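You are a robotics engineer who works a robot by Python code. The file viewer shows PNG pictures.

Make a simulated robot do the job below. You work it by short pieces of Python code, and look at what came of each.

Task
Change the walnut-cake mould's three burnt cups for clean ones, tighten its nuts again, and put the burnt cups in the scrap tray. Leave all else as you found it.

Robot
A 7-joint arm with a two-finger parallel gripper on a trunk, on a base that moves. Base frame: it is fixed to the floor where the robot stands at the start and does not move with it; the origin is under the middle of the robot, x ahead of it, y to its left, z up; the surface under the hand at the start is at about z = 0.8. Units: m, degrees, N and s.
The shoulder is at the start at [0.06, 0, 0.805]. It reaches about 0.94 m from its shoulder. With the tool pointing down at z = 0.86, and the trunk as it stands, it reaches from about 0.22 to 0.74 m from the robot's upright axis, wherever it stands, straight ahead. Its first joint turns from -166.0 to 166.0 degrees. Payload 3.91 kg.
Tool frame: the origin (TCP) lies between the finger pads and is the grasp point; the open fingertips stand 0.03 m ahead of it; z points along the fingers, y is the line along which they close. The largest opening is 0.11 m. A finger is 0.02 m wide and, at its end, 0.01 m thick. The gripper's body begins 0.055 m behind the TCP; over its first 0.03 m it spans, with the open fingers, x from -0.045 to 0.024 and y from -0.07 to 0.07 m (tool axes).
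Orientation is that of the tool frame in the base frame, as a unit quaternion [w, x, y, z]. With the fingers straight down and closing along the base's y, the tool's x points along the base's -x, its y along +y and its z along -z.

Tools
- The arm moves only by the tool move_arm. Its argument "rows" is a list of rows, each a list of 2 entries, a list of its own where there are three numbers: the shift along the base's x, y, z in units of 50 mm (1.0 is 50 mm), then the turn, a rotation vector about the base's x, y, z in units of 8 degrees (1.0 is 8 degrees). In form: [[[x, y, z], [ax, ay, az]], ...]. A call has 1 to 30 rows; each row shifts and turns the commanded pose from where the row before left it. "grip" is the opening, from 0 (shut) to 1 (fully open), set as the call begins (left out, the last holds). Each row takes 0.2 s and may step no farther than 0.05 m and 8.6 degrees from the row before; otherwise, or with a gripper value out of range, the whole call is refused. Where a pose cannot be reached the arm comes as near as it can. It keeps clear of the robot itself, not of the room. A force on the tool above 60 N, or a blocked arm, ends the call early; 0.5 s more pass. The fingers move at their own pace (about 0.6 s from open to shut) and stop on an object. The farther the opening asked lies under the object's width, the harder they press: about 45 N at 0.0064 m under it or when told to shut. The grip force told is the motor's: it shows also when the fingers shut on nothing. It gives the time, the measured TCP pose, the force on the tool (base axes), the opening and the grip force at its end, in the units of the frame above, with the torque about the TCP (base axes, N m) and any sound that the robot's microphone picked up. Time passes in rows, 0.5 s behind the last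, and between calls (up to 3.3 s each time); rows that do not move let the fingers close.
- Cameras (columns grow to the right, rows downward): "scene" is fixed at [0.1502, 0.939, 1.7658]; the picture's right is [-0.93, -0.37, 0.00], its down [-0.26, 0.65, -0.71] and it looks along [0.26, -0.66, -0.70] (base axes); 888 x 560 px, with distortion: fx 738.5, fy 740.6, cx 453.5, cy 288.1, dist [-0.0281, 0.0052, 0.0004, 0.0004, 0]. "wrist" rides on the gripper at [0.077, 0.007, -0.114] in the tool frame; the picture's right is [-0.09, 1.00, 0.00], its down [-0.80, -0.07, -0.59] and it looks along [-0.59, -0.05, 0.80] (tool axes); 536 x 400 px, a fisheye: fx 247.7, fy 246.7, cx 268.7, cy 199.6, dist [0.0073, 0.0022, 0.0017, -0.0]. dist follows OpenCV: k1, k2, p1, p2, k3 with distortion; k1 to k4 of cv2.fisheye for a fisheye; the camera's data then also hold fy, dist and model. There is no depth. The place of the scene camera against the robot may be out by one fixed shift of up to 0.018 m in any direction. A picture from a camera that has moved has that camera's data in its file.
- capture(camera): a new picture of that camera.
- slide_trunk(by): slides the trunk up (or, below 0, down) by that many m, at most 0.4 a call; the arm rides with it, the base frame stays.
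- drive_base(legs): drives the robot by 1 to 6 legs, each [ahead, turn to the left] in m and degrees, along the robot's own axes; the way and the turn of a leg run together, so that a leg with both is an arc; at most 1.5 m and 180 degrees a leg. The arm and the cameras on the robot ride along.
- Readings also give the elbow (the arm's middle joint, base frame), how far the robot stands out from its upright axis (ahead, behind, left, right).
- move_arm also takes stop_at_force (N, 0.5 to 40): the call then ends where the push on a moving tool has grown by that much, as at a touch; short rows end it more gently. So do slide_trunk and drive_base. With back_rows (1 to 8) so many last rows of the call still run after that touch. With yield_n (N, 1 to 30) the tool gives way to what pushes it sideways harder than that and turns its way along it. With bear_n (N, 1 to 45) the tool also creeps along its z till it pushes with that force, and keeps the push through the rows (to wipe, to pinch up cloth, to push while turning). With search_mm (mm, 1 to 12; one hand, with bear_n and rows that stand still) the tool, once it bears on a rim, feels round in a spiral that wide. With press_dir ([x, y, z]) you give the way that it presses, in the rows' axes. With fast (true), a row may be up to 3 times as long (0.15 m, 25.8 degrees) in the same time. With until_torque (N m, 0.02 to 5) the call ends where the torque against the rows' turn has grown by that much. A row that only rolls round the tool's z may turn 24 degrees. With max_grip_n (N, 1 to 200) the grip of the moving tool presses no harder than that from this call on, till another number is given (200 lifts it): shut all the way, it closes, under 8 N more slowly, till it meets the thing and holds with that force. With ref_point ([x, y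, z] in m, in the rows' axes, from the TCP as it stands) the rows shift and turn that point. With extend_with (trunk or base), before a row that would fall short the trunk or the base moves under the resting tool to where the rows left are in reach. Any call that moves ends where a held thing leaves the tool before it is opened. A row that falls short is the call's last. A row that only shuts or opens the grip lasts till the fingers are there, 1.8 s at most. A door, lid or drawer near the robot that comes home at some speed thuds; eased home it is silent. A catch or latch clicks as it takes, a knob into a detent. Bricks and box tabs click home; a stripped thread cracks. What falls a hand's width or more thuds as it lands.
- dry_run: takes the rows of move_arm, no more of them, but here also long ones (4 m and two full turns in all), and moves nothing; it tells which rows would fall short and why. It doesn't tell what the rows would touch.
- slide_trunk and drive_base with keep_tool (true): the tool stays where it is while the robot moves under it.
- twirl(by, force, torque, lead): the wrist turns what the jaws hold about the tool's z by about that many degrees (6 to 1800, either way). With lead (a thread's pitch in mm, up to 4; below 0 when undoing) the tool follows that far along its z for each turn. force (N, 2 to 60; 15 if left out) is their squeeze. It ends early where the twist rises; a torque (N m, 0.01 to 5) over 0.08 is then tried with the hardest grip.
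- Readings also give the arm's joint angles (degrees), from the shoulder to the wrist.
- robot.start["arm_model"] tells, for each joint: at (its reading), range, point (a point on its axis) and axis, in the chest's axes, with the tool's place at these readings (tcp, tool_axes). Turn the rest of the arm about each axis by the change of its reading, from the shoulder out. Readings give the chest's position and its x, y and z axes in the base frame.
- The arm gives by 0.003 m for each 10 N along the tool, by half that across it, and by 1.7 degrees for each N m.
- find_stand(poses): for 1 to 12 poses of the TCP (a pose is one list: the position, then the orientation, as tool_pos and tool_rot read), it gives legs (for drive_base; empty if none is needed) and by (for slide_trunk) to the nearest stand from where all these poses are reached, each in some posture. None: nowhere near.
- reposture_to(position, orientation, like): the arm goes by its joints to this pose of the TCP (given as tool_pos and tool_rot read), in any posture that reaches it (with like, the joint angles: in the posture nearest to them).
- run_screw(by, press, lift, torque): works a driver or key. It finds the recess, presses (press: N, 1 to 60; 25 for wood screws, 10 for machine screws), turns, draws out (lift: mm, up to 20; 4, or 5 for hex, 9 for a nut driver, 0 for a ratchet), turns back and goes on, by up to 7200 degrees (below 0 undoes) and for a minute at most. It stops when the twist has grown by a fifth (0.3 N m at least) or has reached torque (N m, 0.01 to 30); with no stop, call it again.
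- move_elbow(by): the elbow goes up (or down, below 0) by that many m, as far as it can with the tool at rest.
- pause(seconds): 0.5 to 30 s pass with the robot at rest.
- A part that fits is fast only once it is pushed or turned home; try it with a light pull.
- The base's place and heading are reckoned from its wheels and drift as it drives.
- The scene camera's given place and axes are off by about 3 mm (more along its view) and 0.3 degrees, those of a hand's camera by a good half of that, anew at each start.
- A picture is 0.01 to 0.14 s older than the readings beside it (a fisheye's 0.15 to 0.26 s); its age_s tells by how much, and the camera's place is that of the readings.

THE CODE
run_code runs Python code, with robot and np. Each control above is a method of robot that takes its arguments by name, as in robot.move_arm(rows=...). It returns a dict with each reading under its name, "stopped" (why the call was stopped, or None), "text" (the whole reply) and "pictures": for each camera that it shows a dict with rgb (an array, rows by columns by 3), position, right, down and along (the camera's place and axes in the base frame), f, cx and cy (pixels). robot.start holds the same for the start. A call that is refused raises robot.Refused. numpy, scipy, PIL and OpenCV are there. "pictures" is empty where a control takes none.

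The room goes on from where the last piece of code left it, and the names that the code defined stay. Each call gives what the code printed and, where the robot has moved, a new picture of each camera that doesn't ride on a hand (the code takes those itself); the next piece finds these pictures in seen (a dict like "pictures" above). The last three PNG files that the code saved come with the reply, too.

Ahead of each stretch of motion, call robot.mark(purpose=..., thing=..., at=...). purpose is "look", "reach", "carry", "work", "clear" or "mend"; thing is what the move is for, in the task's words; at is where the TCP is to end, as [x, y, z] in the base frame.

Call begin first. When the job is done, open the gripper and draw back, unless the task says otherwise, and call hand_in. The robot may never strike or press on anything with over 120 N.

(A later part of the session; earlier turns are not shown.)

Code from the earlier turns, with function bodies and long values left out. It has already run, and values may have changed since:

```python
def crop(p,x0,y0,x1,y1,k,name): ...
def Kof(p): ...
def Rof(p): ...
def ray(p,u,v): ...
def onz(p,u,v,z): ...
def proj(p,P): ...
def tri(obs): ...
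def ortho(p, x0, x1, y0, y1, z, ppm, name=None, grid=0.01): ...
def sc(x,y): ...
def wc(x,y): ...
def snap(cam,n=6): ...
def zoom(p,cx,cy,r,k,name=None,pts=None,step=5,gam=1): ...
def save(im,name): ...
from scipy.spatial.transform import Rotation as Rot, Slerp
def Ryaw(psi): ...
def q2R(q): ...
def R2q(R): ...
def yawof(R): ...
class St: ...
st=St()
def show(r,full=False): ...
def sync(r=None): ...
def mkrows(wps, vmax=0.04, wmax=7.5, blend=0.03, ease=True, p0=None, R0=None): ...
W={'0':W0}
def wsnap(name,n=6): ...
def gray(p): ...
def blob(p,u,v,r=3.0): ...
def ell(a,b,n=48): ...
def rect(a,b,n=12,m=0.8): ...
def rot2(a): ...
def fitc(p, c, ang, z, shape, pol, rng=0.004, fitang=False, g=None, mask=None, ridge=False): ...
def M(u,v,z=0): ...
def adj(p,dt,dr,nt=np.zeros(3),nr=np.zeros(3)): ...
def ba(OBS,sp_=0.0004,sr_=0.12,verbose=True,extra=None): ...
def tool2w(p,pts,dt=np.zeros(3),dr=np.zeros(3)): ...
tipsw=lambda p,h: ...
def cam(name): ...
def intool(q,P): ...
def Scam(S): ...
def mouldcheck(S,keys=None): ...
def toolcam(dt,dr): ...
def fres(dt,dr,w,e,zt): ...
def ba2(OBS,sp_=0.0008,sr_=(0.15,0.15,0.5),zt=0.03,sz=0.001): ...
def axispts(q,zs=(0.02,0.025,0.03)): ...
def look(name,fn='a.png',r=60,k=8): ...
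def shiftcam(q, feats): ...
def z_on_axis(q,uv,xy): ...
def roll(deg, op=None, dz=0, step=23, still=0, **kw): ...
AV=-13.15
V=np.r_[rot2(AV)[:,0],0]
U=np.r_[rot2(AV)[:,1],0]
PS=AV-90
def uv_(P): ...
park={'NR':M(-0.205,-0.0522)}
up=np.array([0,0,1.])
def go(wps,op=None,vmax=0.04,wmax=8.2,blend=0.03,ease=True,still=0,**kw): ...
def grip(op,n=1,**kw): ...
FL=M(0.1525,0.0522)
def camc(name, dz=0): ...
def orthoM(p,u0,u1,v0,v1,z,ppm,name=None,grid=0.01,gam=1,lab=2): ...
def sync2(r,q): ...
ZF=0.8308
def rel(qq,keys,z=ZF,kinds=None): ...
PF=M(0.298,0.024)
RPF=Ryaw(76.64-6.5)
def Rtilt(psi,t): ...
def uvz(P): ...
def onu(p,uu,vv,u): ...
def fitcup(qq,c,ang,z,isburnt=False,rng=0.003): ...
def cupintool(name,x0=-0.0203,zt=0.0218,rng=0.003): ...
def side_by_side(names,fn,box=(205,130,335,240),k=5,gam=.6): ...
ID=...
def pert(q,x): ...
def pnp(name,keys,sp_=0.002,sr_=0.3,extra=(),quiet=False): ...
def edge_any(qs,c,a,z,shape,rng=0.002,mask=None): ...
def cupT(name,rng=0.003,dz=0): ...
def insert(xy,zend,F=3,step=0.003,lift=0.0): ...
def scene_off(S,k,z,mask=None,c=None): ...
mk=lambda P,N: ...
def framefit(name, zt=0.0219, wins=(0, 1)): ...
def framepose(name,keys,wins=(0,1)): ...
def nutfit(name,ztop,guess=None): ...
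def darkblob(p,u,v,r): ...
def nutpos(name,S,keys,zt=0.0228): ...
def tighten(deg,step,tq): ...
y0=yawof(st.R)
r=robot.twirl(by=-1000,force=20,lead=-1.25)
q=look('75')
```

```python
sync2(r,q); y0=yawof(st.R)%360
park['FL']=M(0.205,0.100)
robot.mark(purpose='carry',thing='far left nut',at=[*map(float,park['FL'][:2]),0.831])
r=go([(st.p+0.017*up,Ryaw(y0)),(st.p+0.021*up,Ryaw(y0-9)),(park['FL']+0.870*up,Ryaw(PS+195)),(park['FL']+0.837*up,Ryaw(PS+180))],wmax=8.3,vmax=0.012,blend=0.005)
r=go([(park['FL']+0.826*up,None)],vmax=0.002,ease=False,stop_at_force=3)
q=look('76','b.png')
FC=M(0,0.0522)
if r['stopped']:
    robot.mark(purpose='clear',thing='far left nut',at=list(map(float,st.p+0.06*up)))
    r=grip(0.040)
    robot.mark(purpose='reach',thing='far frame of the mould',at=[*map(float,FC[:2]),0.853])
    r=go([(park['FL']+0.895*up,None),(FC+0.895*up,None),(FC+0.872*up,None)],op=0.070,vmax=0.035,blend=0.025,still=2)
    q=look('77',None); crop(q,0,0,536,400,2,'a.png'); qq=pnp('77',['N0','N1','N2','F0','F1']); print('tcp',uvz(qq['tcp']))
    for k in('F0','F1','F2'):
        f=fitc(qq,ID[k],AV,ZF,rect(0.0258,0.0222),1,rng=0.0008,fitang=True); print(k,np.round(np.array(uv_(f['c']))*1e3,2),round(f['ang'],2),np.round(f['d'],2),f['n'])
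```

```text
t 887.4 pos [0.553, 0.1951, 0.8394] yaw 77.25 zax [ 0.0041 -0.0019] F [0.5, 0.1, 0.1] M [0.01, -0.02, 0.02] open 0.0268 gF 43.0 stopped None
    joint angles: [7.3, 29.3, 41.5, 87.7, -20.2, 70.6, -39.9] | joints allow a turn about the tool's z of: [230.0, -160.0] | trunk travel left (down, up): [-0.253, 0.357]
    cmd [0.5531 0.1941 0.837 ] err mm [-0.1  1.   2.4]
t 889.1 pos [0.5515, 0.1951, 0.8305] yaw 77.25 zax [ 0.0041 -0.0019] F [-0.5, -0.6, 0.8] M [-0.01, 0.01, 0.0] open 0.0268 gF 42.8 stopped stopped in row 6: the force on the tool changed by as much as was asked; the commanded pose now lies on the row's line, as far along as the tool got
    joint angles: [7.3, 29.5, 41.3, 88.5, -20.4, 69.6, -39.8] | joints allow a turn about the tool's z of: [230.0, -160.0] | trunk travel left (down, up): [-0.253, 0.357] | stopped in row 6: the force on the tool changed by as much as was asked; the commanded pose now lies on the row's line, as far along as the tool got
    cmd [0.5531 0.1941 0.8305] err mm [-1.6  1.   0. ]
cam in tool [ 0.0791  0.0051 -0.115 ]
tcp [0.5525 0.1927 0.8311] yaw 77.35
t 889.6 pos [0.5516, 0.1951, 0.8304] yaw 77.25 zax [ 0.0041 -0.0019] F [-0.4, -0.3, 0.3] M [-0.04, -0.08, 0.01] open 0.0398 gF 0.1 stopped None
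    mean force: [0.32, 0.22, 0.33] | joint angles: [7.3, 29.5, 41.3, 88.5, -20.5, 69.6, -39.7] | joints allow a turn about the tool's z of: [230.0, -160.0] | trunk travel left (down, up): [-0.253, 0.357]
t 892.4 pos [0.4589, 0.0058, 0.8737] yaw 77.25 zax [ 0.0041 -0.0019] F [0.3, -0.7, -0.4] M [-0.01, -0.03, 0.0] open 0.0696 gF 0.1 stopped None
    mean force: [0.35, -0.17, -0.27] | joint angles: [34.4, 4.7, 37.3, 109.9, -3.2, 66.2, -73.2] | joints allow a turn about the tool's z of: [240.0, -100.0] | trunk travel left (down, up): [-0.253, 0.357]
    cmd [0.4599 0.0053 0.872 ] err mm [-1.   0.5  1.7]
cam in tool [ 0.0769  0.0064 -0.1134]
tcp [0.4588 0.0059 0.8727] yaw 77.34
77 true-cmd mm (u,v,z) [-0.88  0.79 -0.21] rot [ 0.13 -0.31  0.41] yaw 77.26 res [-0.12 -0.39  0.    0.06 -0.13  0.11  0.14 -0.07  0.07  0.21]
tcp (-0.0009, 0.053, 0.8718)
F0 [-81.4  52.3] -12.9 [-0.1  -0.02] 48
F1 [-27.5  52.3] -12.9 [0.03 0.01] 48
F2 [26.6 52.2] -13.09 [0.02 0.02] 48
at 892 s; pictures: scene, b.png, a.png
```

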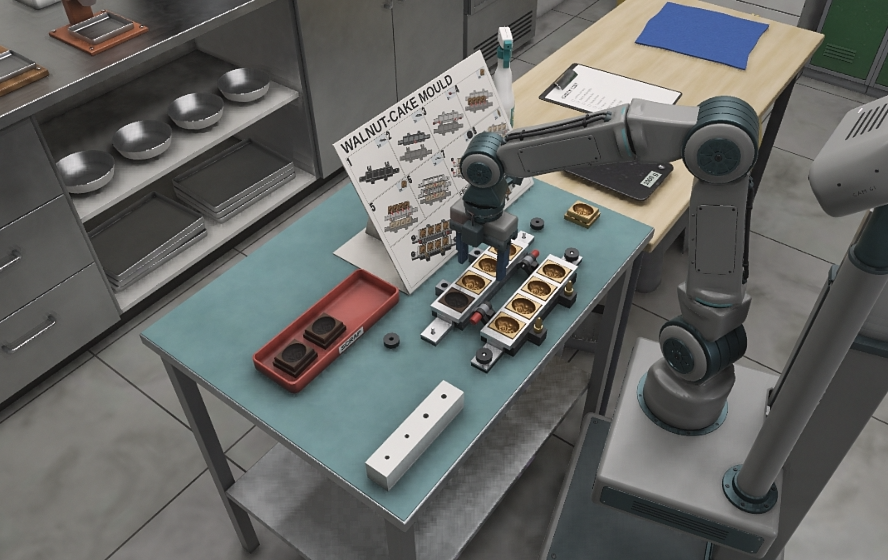

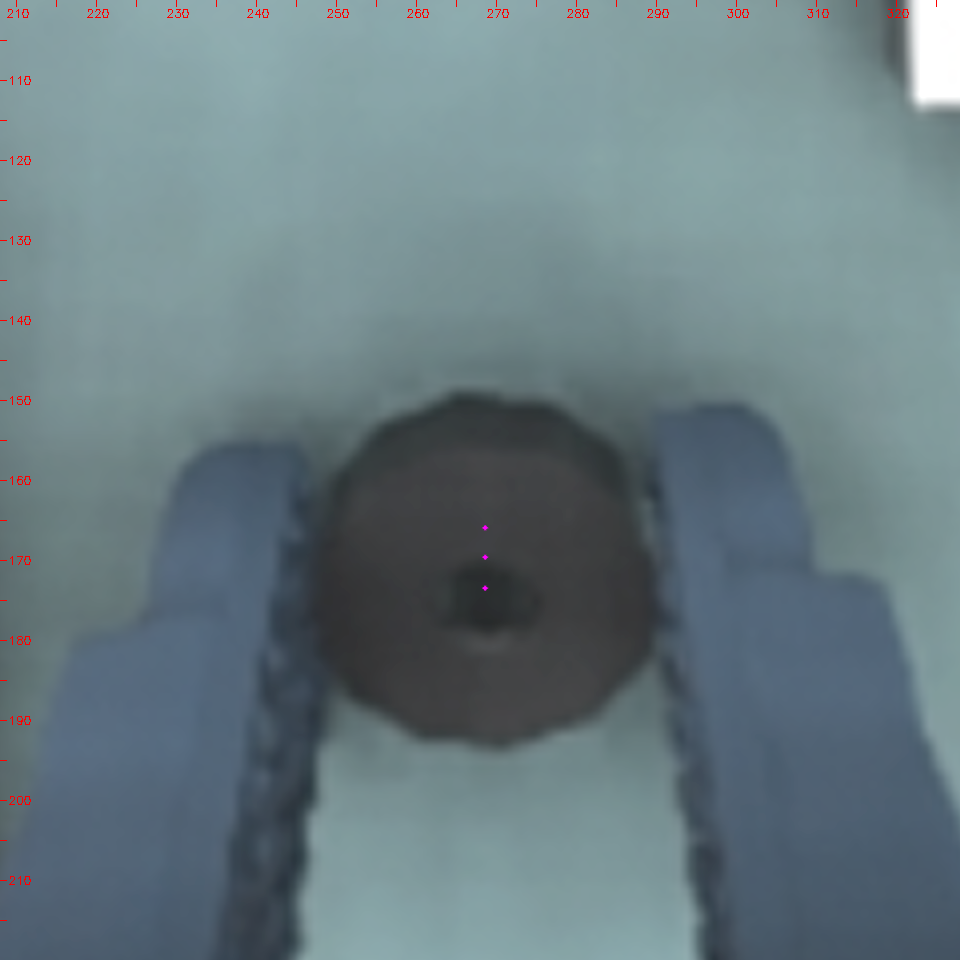

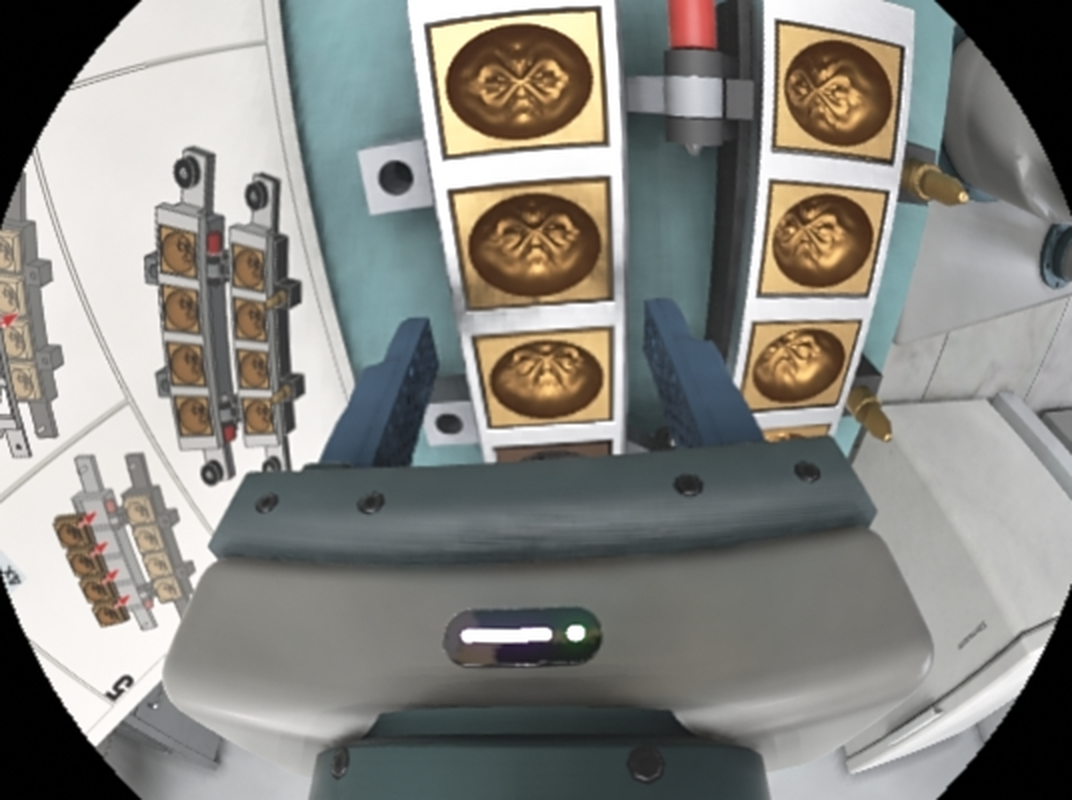

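```python
st.p=qq['tcp'].copy(); st.R=Rot.from_rotvec(np.radians([0,-0.27,0]))*Ryaw(77.28)
GFr=M(-0.0003,0.0522,0.8527); RFr=Ryaw(76.9)
r=go([(GFr,RFr)],vmax=0.012,still=1)
r=grip(0.0); q=look('78',None); framepose('78',['N0','N1','N2','pR'])
robot.mark(purpose='carry',thing='far frame of the mould',at=[*map(float,PF[:2]),0.845])
r=go([(GFr+0.022*up,None)],vmax=0.005,ease=False,stop_at_force=12,still=2)
q=look('79',None); framepose('79',['N0','N1','N2','pR']); crop(q,0,0,536,400,2,'a.png')
```

```text
t 893.5 pos [0.4575, 0.0055, 0.8544] yaw 76.68 zax [ 0.0041 -0.0019] F [-0.2, -0.4, 0.2] M [0.01, -0.02, -0.02] open 0.0696 gF 0.0 stopped None
    joint angles: [33.9, 5.9, 37.1, 112.0, -4.0, 63.2, -71.8] | joints allow a turn about the tool's z of: [240.0, -100.0] | trunk travel left (down, up): [-0.253, 0.357]
    cmd [0.4598 0.005  0.8527] err mm [-2.3  0.5  1.7]
t 894.5 pos [0.4577, 0.0057, 0.8543] yaw 76.67 zax [-0.0056  0.0007] F [-0.3, 1.0, 0.3] M [-0.15, 0.01, -0.04] open 0.0589 gF 45.0 stopped None
    mean force: [-0.05, 0.17, 0.37] | joint angles: [33.7, 6.3, 37.2, 111.6, -4.2, 63.8, -71.5] | joints allow a turn about the tool's z of: [240.0, -100.0] | trunk travel left (down, up): [-0.253, 0.357]
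cam in tool [ 0.0756  0.0044 -0.1139]
tcp [0.46   0.0065 0.8537] yaw 76.84
78 true-cmd mm (u,v,z) [-0.17  0.97  0.84] rot [-0.02  0.02 -0.23] yaw 76.67 res [-0.03 -0.4   0.15 -0.03  0.09  0.03 -0.27  0.43]
78 win 0 [80.81 -0.2 ] dang 0.02 [-0.08 -0.03] 43
78 win 1 [2.72e+01 2.00e-02] dang 0.11 [ 0.05 -0.04] 47
   cam end [-152.8   52.8  810.7]
   far end [152.2  53.7 810.6]
t 896.1 pos [0.4587, 0.0053, 0.8759] yaw 76.68 zax [-0.0081  0.0038] F [0.7, -1.2, -1.5] M [-0.01, 0.06, -0.01] open 0.0589 gF 45.3 stopped None
    mean force: [0.12, 0.33, -2.27] | joint angles: [34.1, 4.8, 36.9, 109.3, -2.8, 67.3, -72.9] | joints allow a turn about the tool's z of: [240.0, -100.0] | trunk travel left (down, up): [-0.253, 0.357]
    cmd [0.4598 0.005  0.8747] err mm [-1.1  0.3  1.2]
cam in tool [ 0.0766  0.0059 -0.1151]
tcp [0.4595 0.0056 0.8766] yaw 76.76
79 true-cmd mm (u,v,z) [-0.3  -0.04  1.09] rot [ 0.01  0.06 -0.13] yaw 76.77 res [-0.07 -0.39  0.14 -0.1   0.14  0.05 -0.23  0.55]
79 win 0 [80.83 -0.17] dang 0.11 [-0.09 -0.02] 42
79 win 1 [27.23  0.03] dang -0.07 [ 0.07 -0.03] 46
   cam end [-152.9   52.   832.9]
   far end [152.1  52.4 832.9]
at 896 s; pictures: scene, a.png
```

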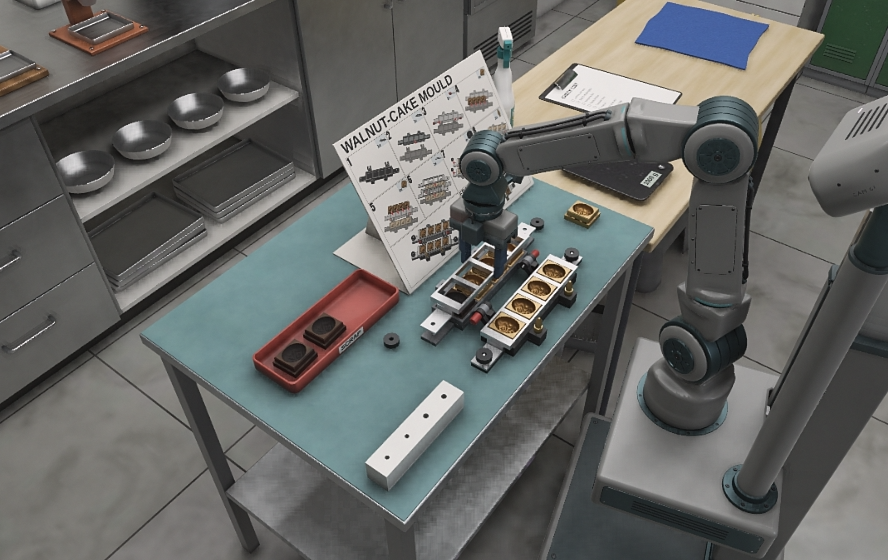

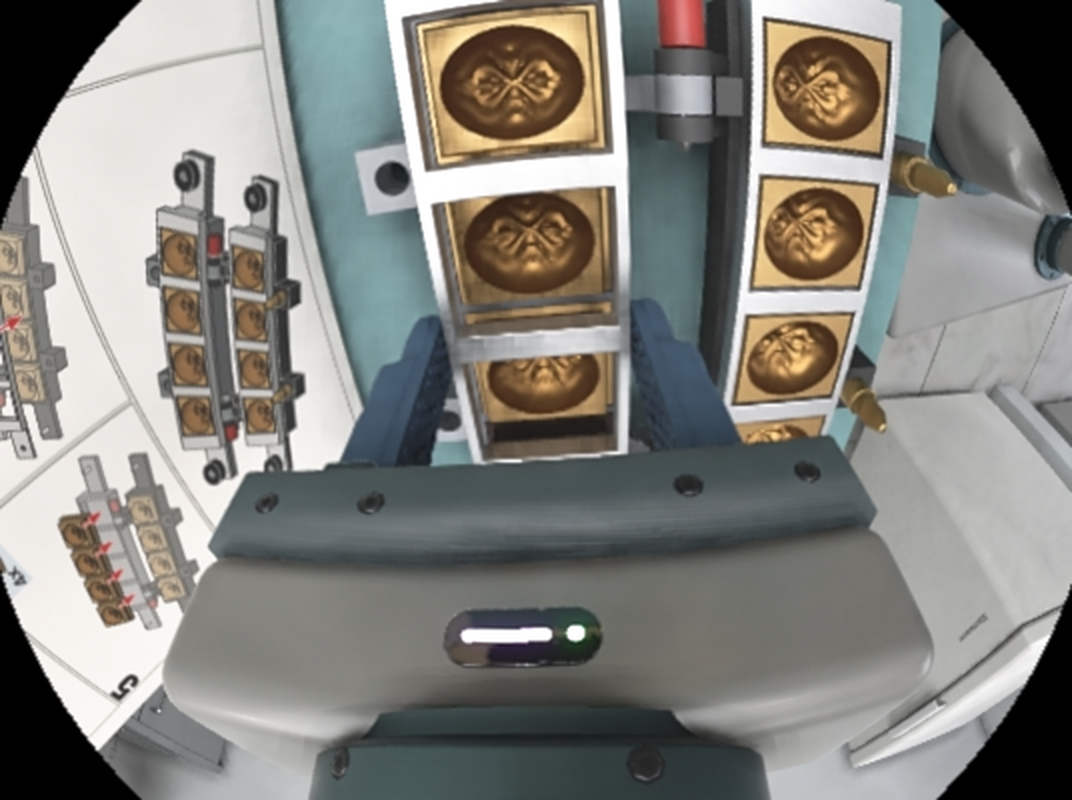

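```python
r=go([(GFr+0.052*up,None),(M(0.18,0.035,0.905),Ryaw(73)),(PF+0.90*up,RPF),(PF+0.851*up,None)],vmax=0.03,blend=0.02)
r=go([(PF+0.840*up,None)],vmax=0.002,ease=False,stop_at_force=4)
q=look('80',None); crop(q,0,0,536,400,2,'b.png')
if r['stopped']:
    robot.mark(purpose='clear',thing='far frame of the mould',at=list(map(float,st.p+0.05*up)))
    r=grip(0.068); PFz=st.p.copy()
    G3=M(0.0813+0.017,0.0522,0.8525)
    robot.mark(purpose='reach',thing='burnt cup, far left',at=list(map(float,G3)))
    r=go([(PF+0.895*up,None),(np.r_[G3[:2],0.895],RFr),(G3+0.022*up,None)],vmax=0.035,blend=0.025,still=2)
    q=look('81',None); crop(q,0,0,536,400,2.5,'a.png'); qq=pnp('81',['F2','N2','N3','F3','pL']); print('tcp',uvz(qq['tcp']))
```

```text
t 899.5 pos [0.4989, 0.3039, 0.852] yaw 69.80 zax [-0.0028  0.0005] F [0.7, 0.1, -1.9] M [0.0, 0.0, -0.01] open 0.0589 gF 44.6 stopped None
    joint angles: [-4.4, 30.3, 44.7, 84.9, -21.5, 73.7, -18.8] | joints allow a turn about the tool's z of: [210.0, -180.0] | trunk travel left (down, up): [-0.253, 0.357]
    cmd [0.5002 0.3019 0.851 ] err mm [-1.3  2.   1. ]
t 901.2 pos [0.4999, 0.3039, 0.8459] yaw 69.80 zax [-0.0044 -0.0006] F [-0.1, 0.1, -0.9] M [-0.05, 0.01, 0.02] open 0.0589 gF 44.9 stopped stopped in row 6: the force on the tool changed by as much as was asked; the commanded pose now lies on the row's line, as far along as the tool got
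    joint angles: [-4.4, 30.6, 44.4, 85.4, -21.6, 73.1, -18.7] | joints allow a turn about the tool's z of: [210.0, -180.0] | trunk travel left (down, up): [-0.252, 0.358] | stopped in row 6: the force on the tool changed by as much as was asked; the commanded pose now lies on the row's line, as far along as the tool got
    cmd [0.5002 0.3019 0.8459] err mm [-0.3  2.   0. ]
cam in tool [ 0.0787  0.0064 -0.1151]
tcp [0.4994 0.3021 0.8465] yaw 69.94
t 901.7 pos [0.5, 0.3041, 0.8458] yaw 69.80 zax [-0.0044 -0.0006] F [-0.2, 0.0, 0.0] M [0.0, 0.02, 0.06] open 0.0678 gF 0.0 stopped None
    mean force: [-0.16, 0.39, -0.32] | joint angles: [-4.5, 30.6, 44.4, 85.3, -21.7, 73.1, -18.7] | joints allow a turn about the tool's z of: [210.0, -180.0] | trunk travel left (down, up): [-0.252, 0.358]
t 904.3 pos [0.482, 0.1024, 0.8747] yaw 76.35 zax [-0.0025  0.0031] F [0.5, 0.3, -0.3] M [0.0, 0.0, 0.03] open 0.0678 gF 0.0 stopped None
    mean force: [0.43, 0.03, -0.01] | joint angles: [24.6, 11.6, 43.8, 103.3, -8.4, 68.6, -54.7] | joints allow a turn about the tool's z of: [230.0, -170.0] | trunk travel left (down, up): [-0.252, 0.358]
    cmd [0.4822 0.101  0.8745] err mm [-0.2  1.4  0.2]
cam in tool [ 0.0785  0.0049 -0.1148]
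tcp [0.4833 0.1004 0.875 ] yaw 76.45
81 true-cmd mm (u,v,z) [ 0.72  0.34 -0.19] rot [ 0.11  0.1  -0.41] yaw 76.49 res [ 0.16 -0.07 -0.33 -0.31  0.01  0.06 -0.01  0.05  0.1   0.29]
tcp (0.099, 0.0525, 0.8743)
at 904 s; pictures: scene, b.png, a.png
```

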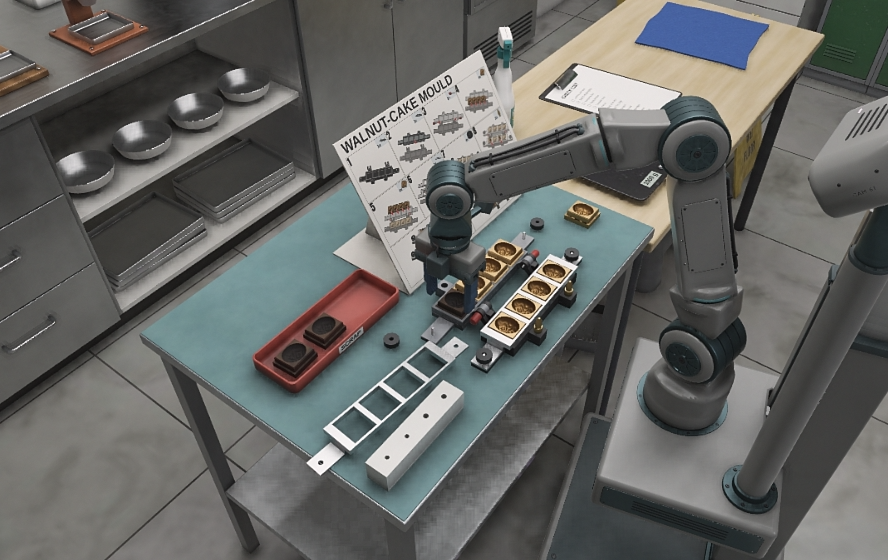

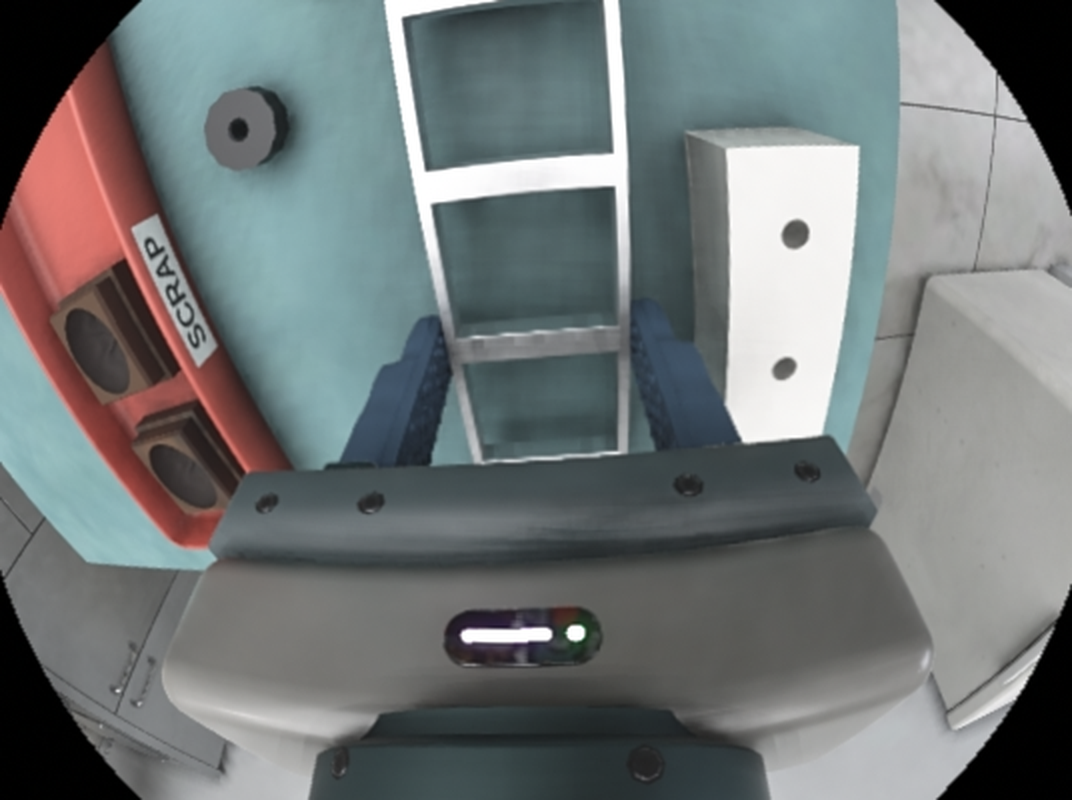

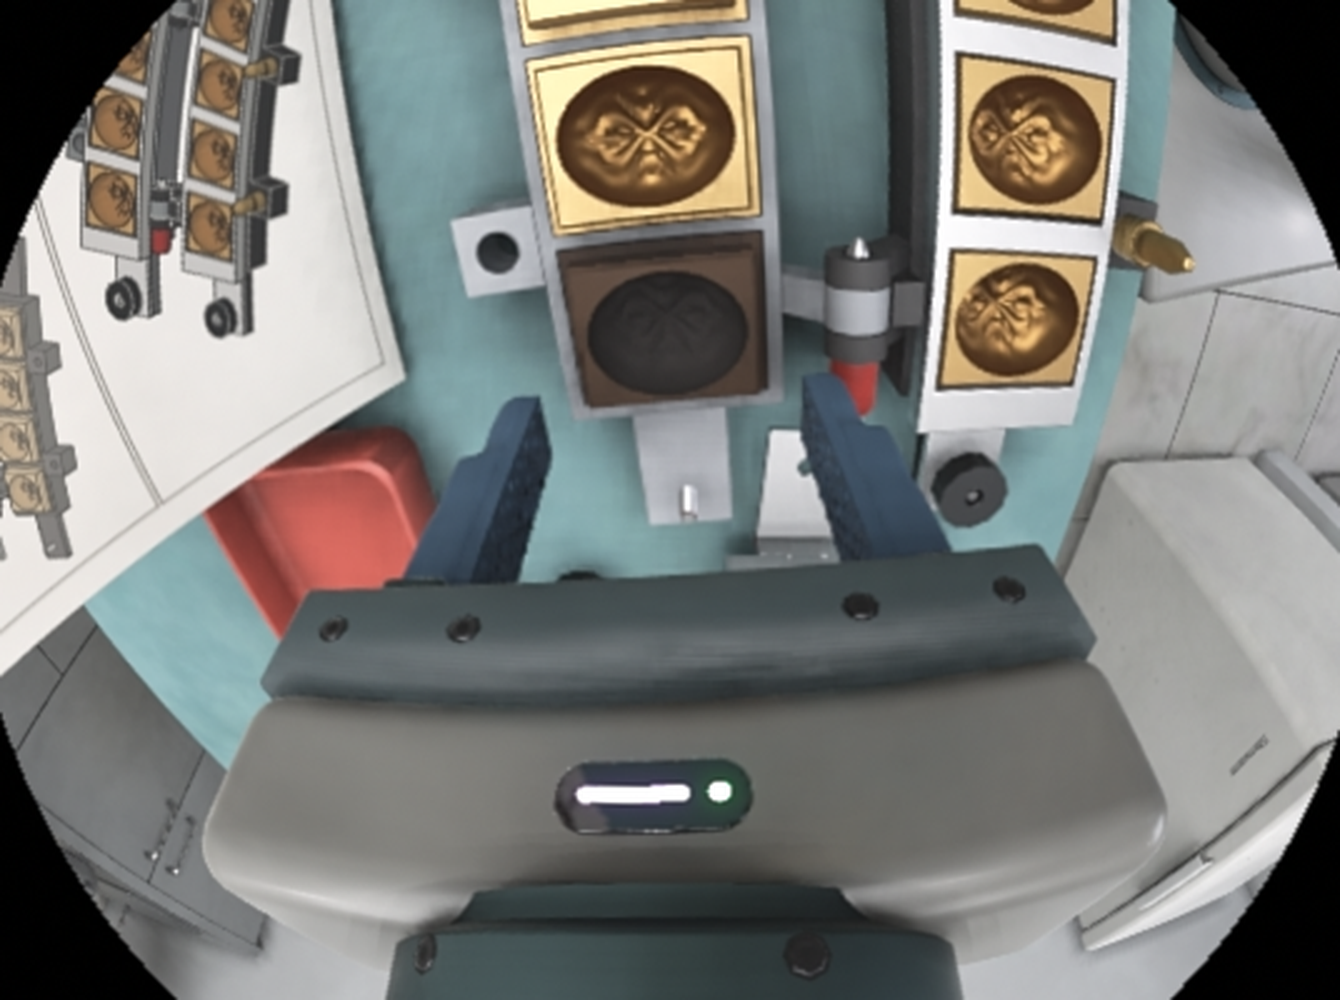

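```python
import inspect
print(st.p, yawof(st.R), G3)
```

```text
[0.48224457 0.1010468  0.8745    ] 76.90000000000002 [0.48224457 0.1010468  0.8525    ]
at 904 s; pictures: none, as the robot has not moved
```

```python
G3b=G3-0.0007*U-0.0003*V; R3=Ryaw(77.25)
robot.mark(purpose='reach',thing='burnt cup, far left',at=[float(x) for x in G3b])
r=go([(G3b+0.012*up,R3),(G3b,None)],op=0.058,vmax=0.01,blend=0.004,stop_at_force=5)
if not r['stopped']:
    r=grip(0)
    look('82',None)
```

```text
t 905.7 pos [0.4817, 0.1028, 0.8539] yaw 76.93 zax [-0.0028  0.0003] F [0.6, 0.0, 0.3] M [0.01, -0.03, 0.0] open 0.0576 gF 0.1 stopped None
    joint angles: [24.1, 12.8, 43.5, 105.8, -9.4, 65.2, -54.2] | joints allow a turn about the tool's z of: [230.0, -170.0] | trunk travel left (down, up): [-0.252, 0.358]
    cmd [0.4818 0.1004 0.8525] err mm [-0.1  2.4  1.4]
t 906.8 pos [0.4816, 0.1029, 0.8537] yaw 76.77 zax [-0.0041  0.0019] F [-0.3, 0.3, 0.5] M [-0.03, -0.02, 0.0] open 0.0495 gF 44.8 stopped None
    mean force: [-0.22, 0.02, 0.17] | joint angles: [24.1, 12.8, 43.5, 105.8, -9.4, 65.2, -54.1] | joints allow a turn about the tool's z of: [230.0, -170.0] | trunk travel left (down, up): [-0.252, 0.358]
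cam in tool [ 0.0779  0.0071 -0.1136]
tcp [0.481  0.1023 0.853 ] yaw 76.88
at 907 s; pictures: scene
```

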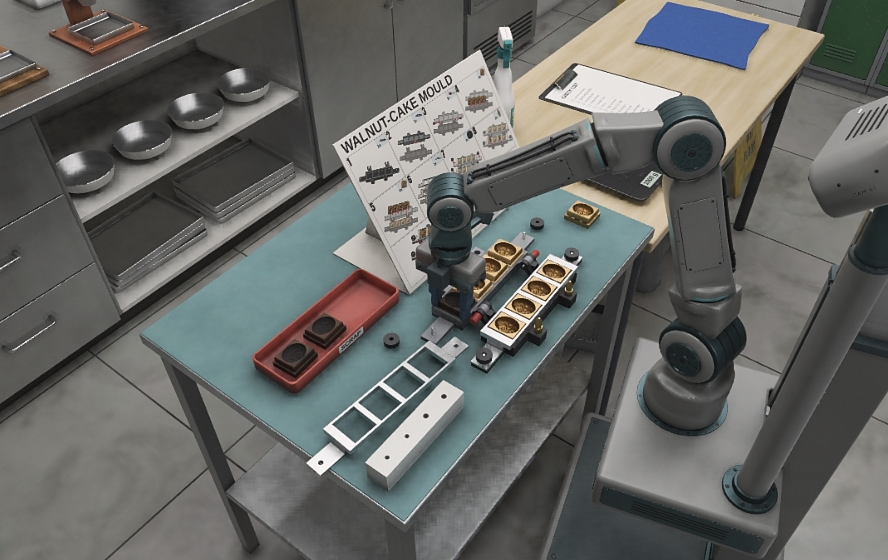

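```python
q=pnp('82',['F2','N2','N3','pL']); print(np.round(uvz(q['tcp']),4))
robot.mark(purpose='carry',thing='burnt cup, far left',at=[float(x) for x in M(0.187,0.220,0.846)])
r=go([(st.p+0.022*up,None)],vmax=0.008,stop_at_force=8,still=2)
look('83',None)
q=pnp('83',['F2','N2','N3','pL']); print(np.round(uvz(q['tcp']),4))
save(crop(W['83'],168,80,368,280,4,None) if False else zoom(cam('83'),268,190,110,4,gam=.7),'a.png')
```

```text
82 true-cmd mm (u,v,z) [ 1.13  0.2  -0.93] rot [-0.18 -0.08 -0.58] yaw 76.67 res [-0.03  0.03  0.03 -0.77  0.66 -0.05 -1.3   1.05]
[0.0987 0.0521 0.8516]
t 908.5 pos [0.4809, 0.1013, 0.8751] yaw 76.77 zax [-0.0041  0.0019] F [0.8, -0.5, -0.8] M [0.01, 0.02, 0.01] open 0.0495 gF 45.0 stopped None
    mean force: [0.18, -0.23, -2.09] | joint angles: [24.4, 11.6, 43.6, 103.2, -8.3, 68.6, -55.2] | joints allow a turn about the tool's z of: [230.0, -170.0] | trunk travel left (down, up): [-0.252, 0.358]
    cmd [0.4818 0.1004 0.8745] err mm [-0.9  0.9  0.6]
cam in tool [ 0.0765  0.0054 -0.1139]
tcp [0.4822 0.1016 0.8747] yaw 76.76
83 true-cmd mm (u,v,z) [ 1.39  0.66 -1.07] rot [-0.11 -0.15 -0.53] yaw 76.72 res [-0.04  0.    0.08 -0.55  0.56  0.04 -1.6   0.47]
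[0.099  0.0526 0.8734]
at 909 s; pictures: scene, a.png
```

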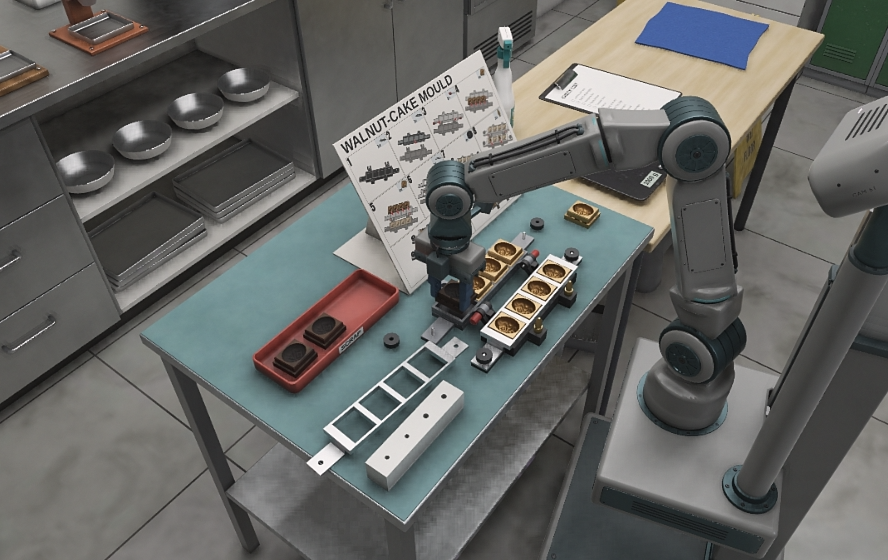

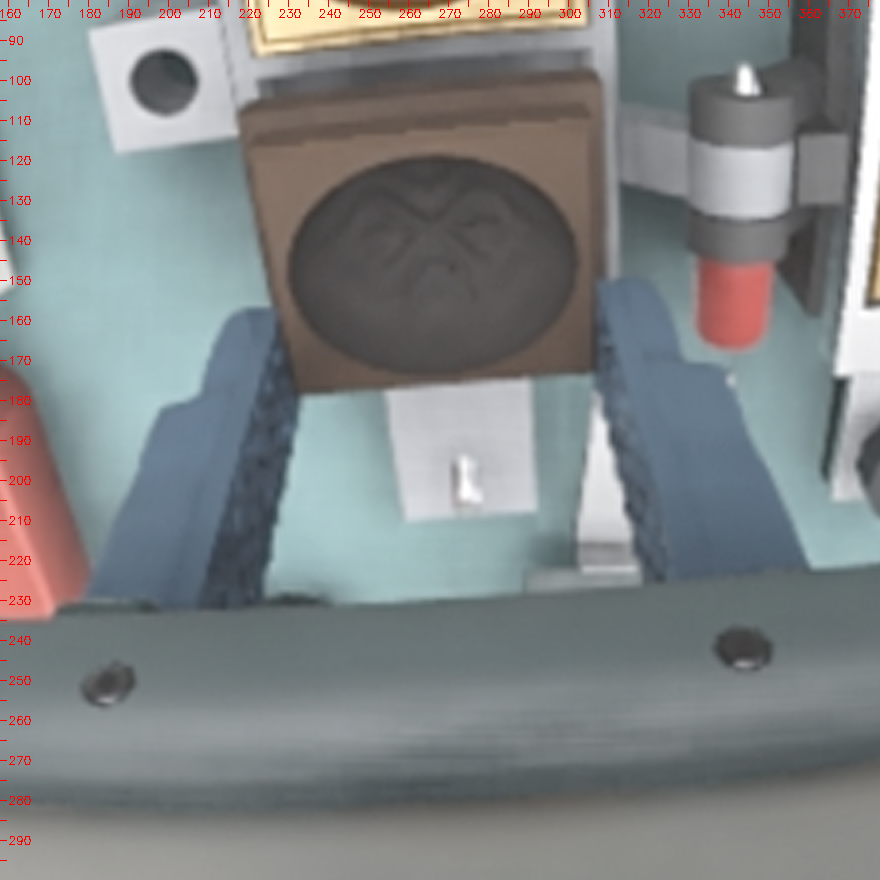

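```python
f=cupintool('82',0.017,0.0218); f=cupintool('83',0.017,0.0218)
for n in ['82','83']:
    q=pnp(n,['F2','N2','N3','pL'],quiet=True)
    z=ZF+(0.022 if n=='83' else 0)
    f=fitc(q,ID['F3'],AV,z,ell(0.0218,0.0182),1,rng=0.003,fitang=True); print(n,np.round(uvz(f['c']),4),round(f['ang'],2),f['d'],f['n'])
# spare
q=camc('72'); 
g=np.array([0.34,-0.26,0.8215]); print(proj(q,g))
S=snap('scene',6); qs=Scam(S); print(proj(qs,g))
a=zoom(q,*[int(x) for x in proj(q,g)[0]],40,8); b=zoom(qs,*[int(x) for x in proj(qs,g)[0]],40,8)
save(a,'a.png'); save(b,'b.png')
print(yawof(Ryaw(-12)), Ryaw(-12).as_matrix().round(2))
```

```text
82 in tool [17.16 -0.04 21.8 ] dang -0.19 [0.38 0.3 ] 45
83 in tool [17.18 -0.04 21.8 ] dang -0.08 [0.34 0.32] 44
82 [0.0811 0.0521 0.8308] -13.11 [0.20275654 0.16539763] 45
83 [0.0813 0.0526 0.8528] -13.01 [0.14532265 0.16140855] 44
[[366.61566519  38.24558955]]
[[581.4959212  207.66761632]]
-12.000000000000002 [[-0.98  0.21  0.  ]
 [ 0.21  0.98  0.  ]
 [ 0.    0.   -1.  ]]
at 909 s; pictures: a.png, b.png
```

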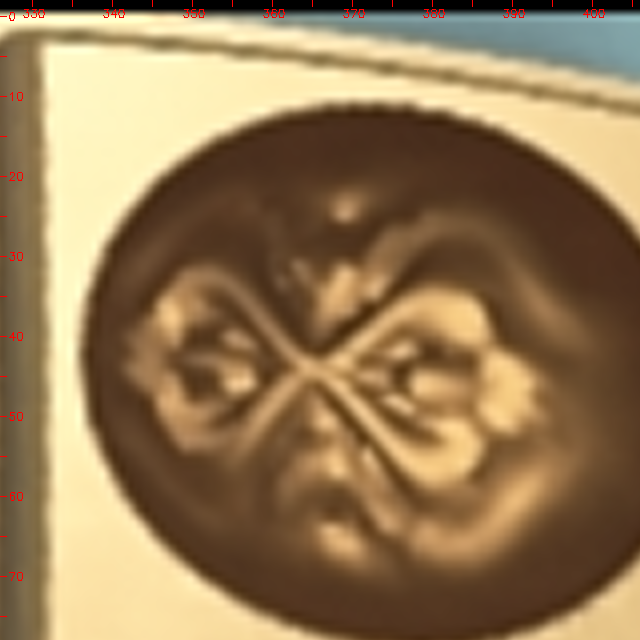

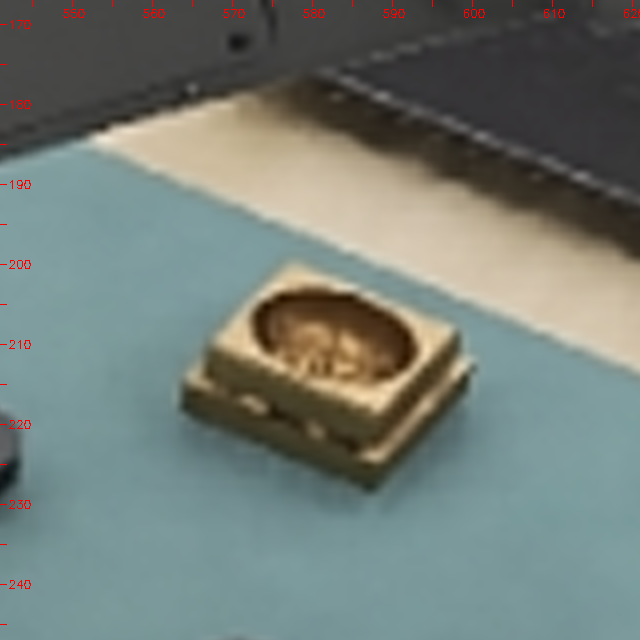

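```python
RT=Ryaw(-12)
robot.mark(purpose='carry',thing='burnt cup, far left',at=[float(x) for x in M(0.187,0.220,0.846)])
r=go([(M(0.105,0.055,0.902),Ryaw(70)),(M(0.175,0.11,0.908),Ryaw(25)),(M(0.187,0.205,0.90),RT),(M(0.187,0.220,0.876),RT)],vmax=0.035,blend=0.02,still=1)
look('84',None); save(W['84']['rgb'],'a.png') if False else None
from PIL import Image
Image.fromarray(W['84']['rgb']).resize((1072,800),Image.LANCZOS).save('a.png')
```

```text
t 912.0 pos [0.6653, 0.1512, 0.8772] yaw -12.06 zax [ 0.004  -0.0004] F [0.4, -0.1, -1.2] M [0.03, 0.03, 0.0] open 0.0495 gF 45.1 stopped None
    joint angles: [-2.3, 41.1, 24.4, 55.9, -15.9, 85.6, 34.5] | joints allow a turn about the tool's z of: [150.0, -220.0] | trunk travel left (down, up): [-0.252, 0.358]
    cmd [0.6658 0.1492 0.876 ] err mm [-0.5  2.   1.2]
cam in tool [ 0.0765  0.0065 -0.114 ]
tcp [0.6654 0.1509 0.8766] yaw -12.06
at 912 s; pictures: scene, a.png
```

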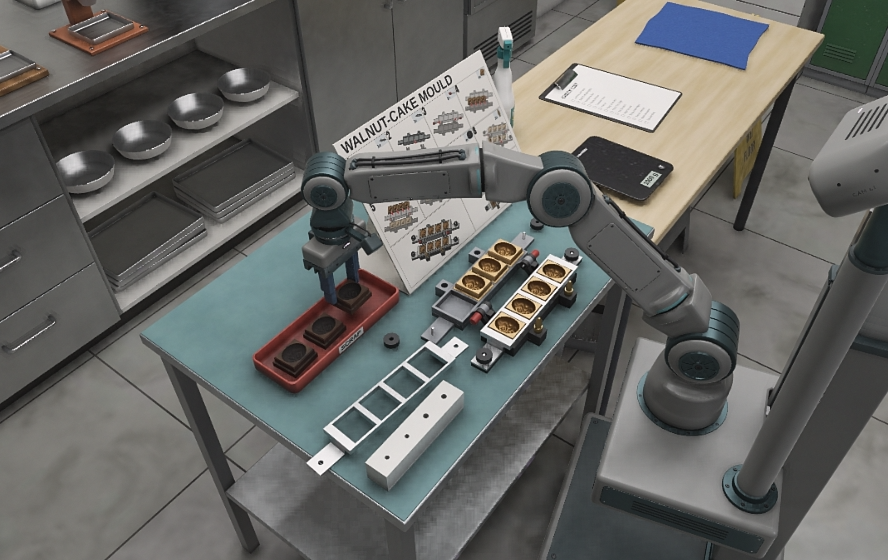

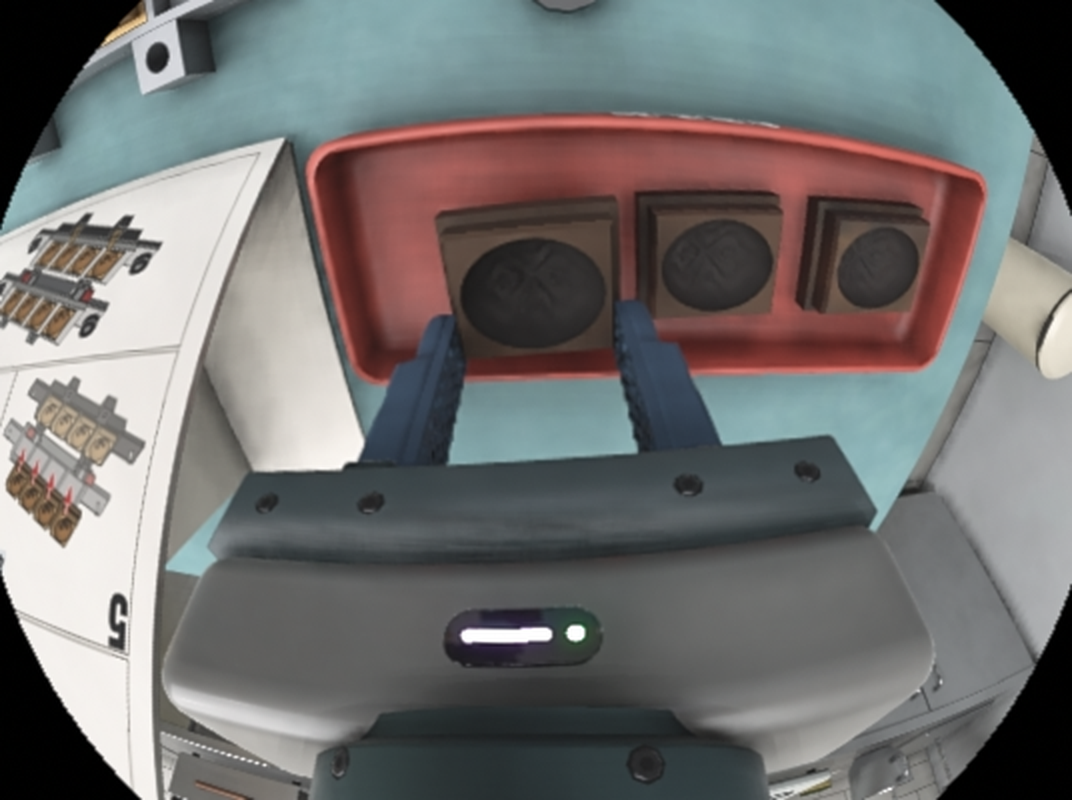

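```python
q=camc('84')
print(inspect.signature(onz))
for (x,y,z) in [(651/2,208/2,0.824),(659/2,314/2,0.824),(637/2,193/2,0.8135),(645/2,297/2,0.8135),(779/2,208/2,0.824)]:
    P=onz(q,x,y,z); print(np.round(uvz(P),4), np.round(intool(q,P)*1e3,1))
```

```text
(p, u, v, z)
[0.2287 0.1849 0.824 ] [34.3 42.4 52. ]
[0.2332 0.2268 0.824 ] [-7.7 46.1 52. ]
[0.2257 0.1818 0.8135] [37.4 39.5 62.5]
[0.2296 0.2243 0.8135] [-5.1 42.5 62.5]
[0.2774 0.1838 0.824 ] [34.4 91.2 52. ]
at 912 s; pictures: none, as the robot has not moved
```

```python
r=go([(M(0.1855,0.220,0.853),None)],vmax=0.012,stop_at_force=4)
if not r['stopped']:
    r=insert(st.p[:2],0.840,F=3)
# measure the spare meanwhile
q=camc('72'); 
c=onz(q,375,45,0.8215); print(c,uvz(c))
f=fitc(q,c,-15,0.8215,ell(0.0218,0.0182),1,rng=0.003,fitang=True); print(f['c'],uvz(f['c']),f['ang'],f['d'],f['n'])
g=fitc(q,f['c'],f['ang'],0.8215,rect(0.0245,0.0205),-1,rng=0.0015,fitang=True); print(g['c'],g['ang'],g['d'],g['n'])
print(W['72']['cp'],yawof(W['72']['cR']))
Image.fromarray(W['72']['rgb']).resize((1072,800),Image.LANCZOS).save('a.png')
```

```text
t 913.4 pos [0.6654, 0.1482, 0.8539] yaw -12.06 zax [ 0.002  -0.0002] F [-0.4, -0.2, -0.8] M [0.02, -0.01, -0.01] open 0.0495 gF 44.5 stopped None
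    joint angles: [-1.7, 41.2, 24.1, 59.6, -15.9, 81.9, 34.7] | joints allow a turn about the tool's z of: [150.0, -220.0] | trunk travel left (down, up): [-0.252, 0.358]
    cmd [0.6655 0.1478 0.853 ] err mm [-0.1  0.4  0.9]
t 914.9 pos [0.6653, 0.1494, 0.8483] yaw -12.06 zax [0.0022 0.0018] F [-0.5, -0.7, -0.1] M [0.01, -0.04, -0.01] open 0.0495 gF 44.8 stopped stopped in row 5: the force on the tool changed by as much as was asked; the commanded pose now lies on the row's line, as far along as the tool got
    joint angles: [-1.6, 41.3, 24.0, 60.4, -15.8, 81.0, 34.7] | joints allow a turn about the tool's z of: [150.0, -220.0] | trunk travel left (down, up): [-0.253, 0.357] | stopped in row 5: the force on the tool changed by as much as was asked; the commanded pose now lies on the row's line, as far along as the tool got
[ 0.3362123  -0.25573579  0.8215    ] (-0.2823, -0.0088, 0.8215)
[ 0.33513386 -0.25538488  0.8215    ] (-0.2823, -0.01, 0.8215) -14.39508938703588 [0.22104533 0.32099105] 48
[ 0.33522478 -0.25541047  0.8215    ] -14.523993250188113 [-0.51726408 -0.14570284] 48
[ 0.41324346 -0.19430001  0.8343    ] 76.85
at 915 s; pictures: scene, a.png
```

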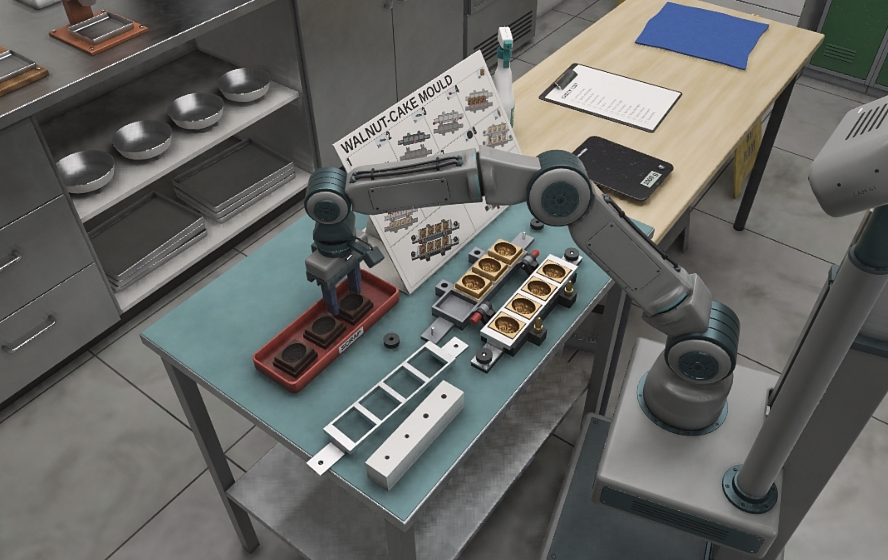

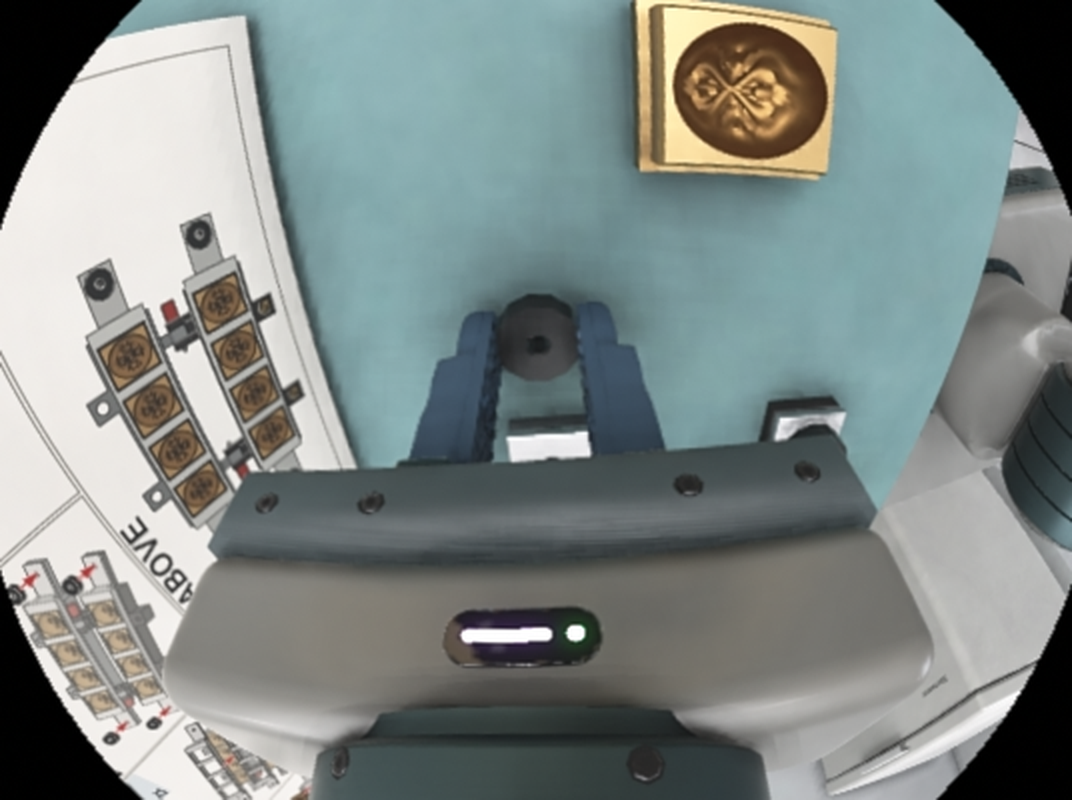

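```python
SP=np.array([0.3352,-0.2554,0.8215]); RS=Ryaw(75.6)
GS=SP-RS.apply([0.017,0,0]); GS[2]=0.843
robot.mark(purpose='clear',thing='burnt cup, far left',at=[float(x) for x in st.p+0.04*up])
grip(0.056)
p0=st.p.copy()
robot.mark(purpose='reach',thing='clean cup',at=[float(x) for x in GS])
r=go([(p0+0.045*up,RT),(M(0.175,0.10,0.915),Ryaw(10)),(M(0.05,0.0,0.92),Ryaw(50)),(GS+0.065*up+0.03*U,RS),(GS+0.028*up,RS)],vmax=0.045,blend=0.025,still=2)
look('85',None)
q=camc('85')
f=fitc(q,SP,-14.4,0.8215,ell(0.0218,0.0182),1,rng=0.003,fitang=True); print(f['c'],np.round(intool(q,f['c'])*1e3,2),f['ang'],f['d'],f['n'])
g=fitc(q,f['c'],f['ang'],0.8215,rect(0.0245,0.0205),-1,rng=0.0015,fitang=True); print(g['c'],np.round(intool(q,g['c'])*1e3,2),g['ang'],g['d'],g['n'])
save(zoom(cam('85'),268,190,110,4,gam=.9),'a.png')
```

```text
t 915.5 pos [0.6637, 0.1486, 0.847] yaw -12.06 zax [0.0022 0.0018] F [0.9, 0.5, 0.5] M [-0.06, -0.01, 0.02] open 0.0563 gF 0.1 stopped None
    mean force: [0.05, 0.23, 0.23] | joint angles: [-1.5, 41.1, 24.1, 60.8, -15.8, 80.8, 34.7] | joints allow a turn about the tool's z of: [150.0, -220.0] | trunk travel left (down, up): [-0.253, 0.357]
t 919.6 pos [0.3409, -0.2373, 0.8705] yaw 75.05 zax [-0.0084  0.0011] F [-0.1, -0.5, 0.2] M [0.03, 0.01, 0.01] open 0.0563 gF 0.0 stopped None
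    mean force: [0.06, -0.33, 0.11] | joint angles: [37.1, -0.5, -3.1, 115.4, -0.3, 65.4, -115.2] | joints allow a turn about the tool's z of: [280.0, -50.0] | trunk travel left (down, up): [-0.253, 0.357]
    cmd [ 0.3394 -0.2389  0.871 ] err mm [ 1.5  1.6 -0.5]
cam in tool [ 0.0787  0.0073 -0.114 ]
tcp [ 0.3399 -0.2392  0.8698] yaw 75.17
[ 0.33726428 -0.25817271  0.8215    ] [19.17 -2.69 49.5 ] -12.872122709916466 [0.04487419 0.07683059] 48
[ 0.33719723 -0.25811247  0.8215    ] [19.13 -2.61 49.5 ] -13.734177259331258 [-0.90177062 -0.21839632] 48
at 920 s; pictures: scene, a.png
```

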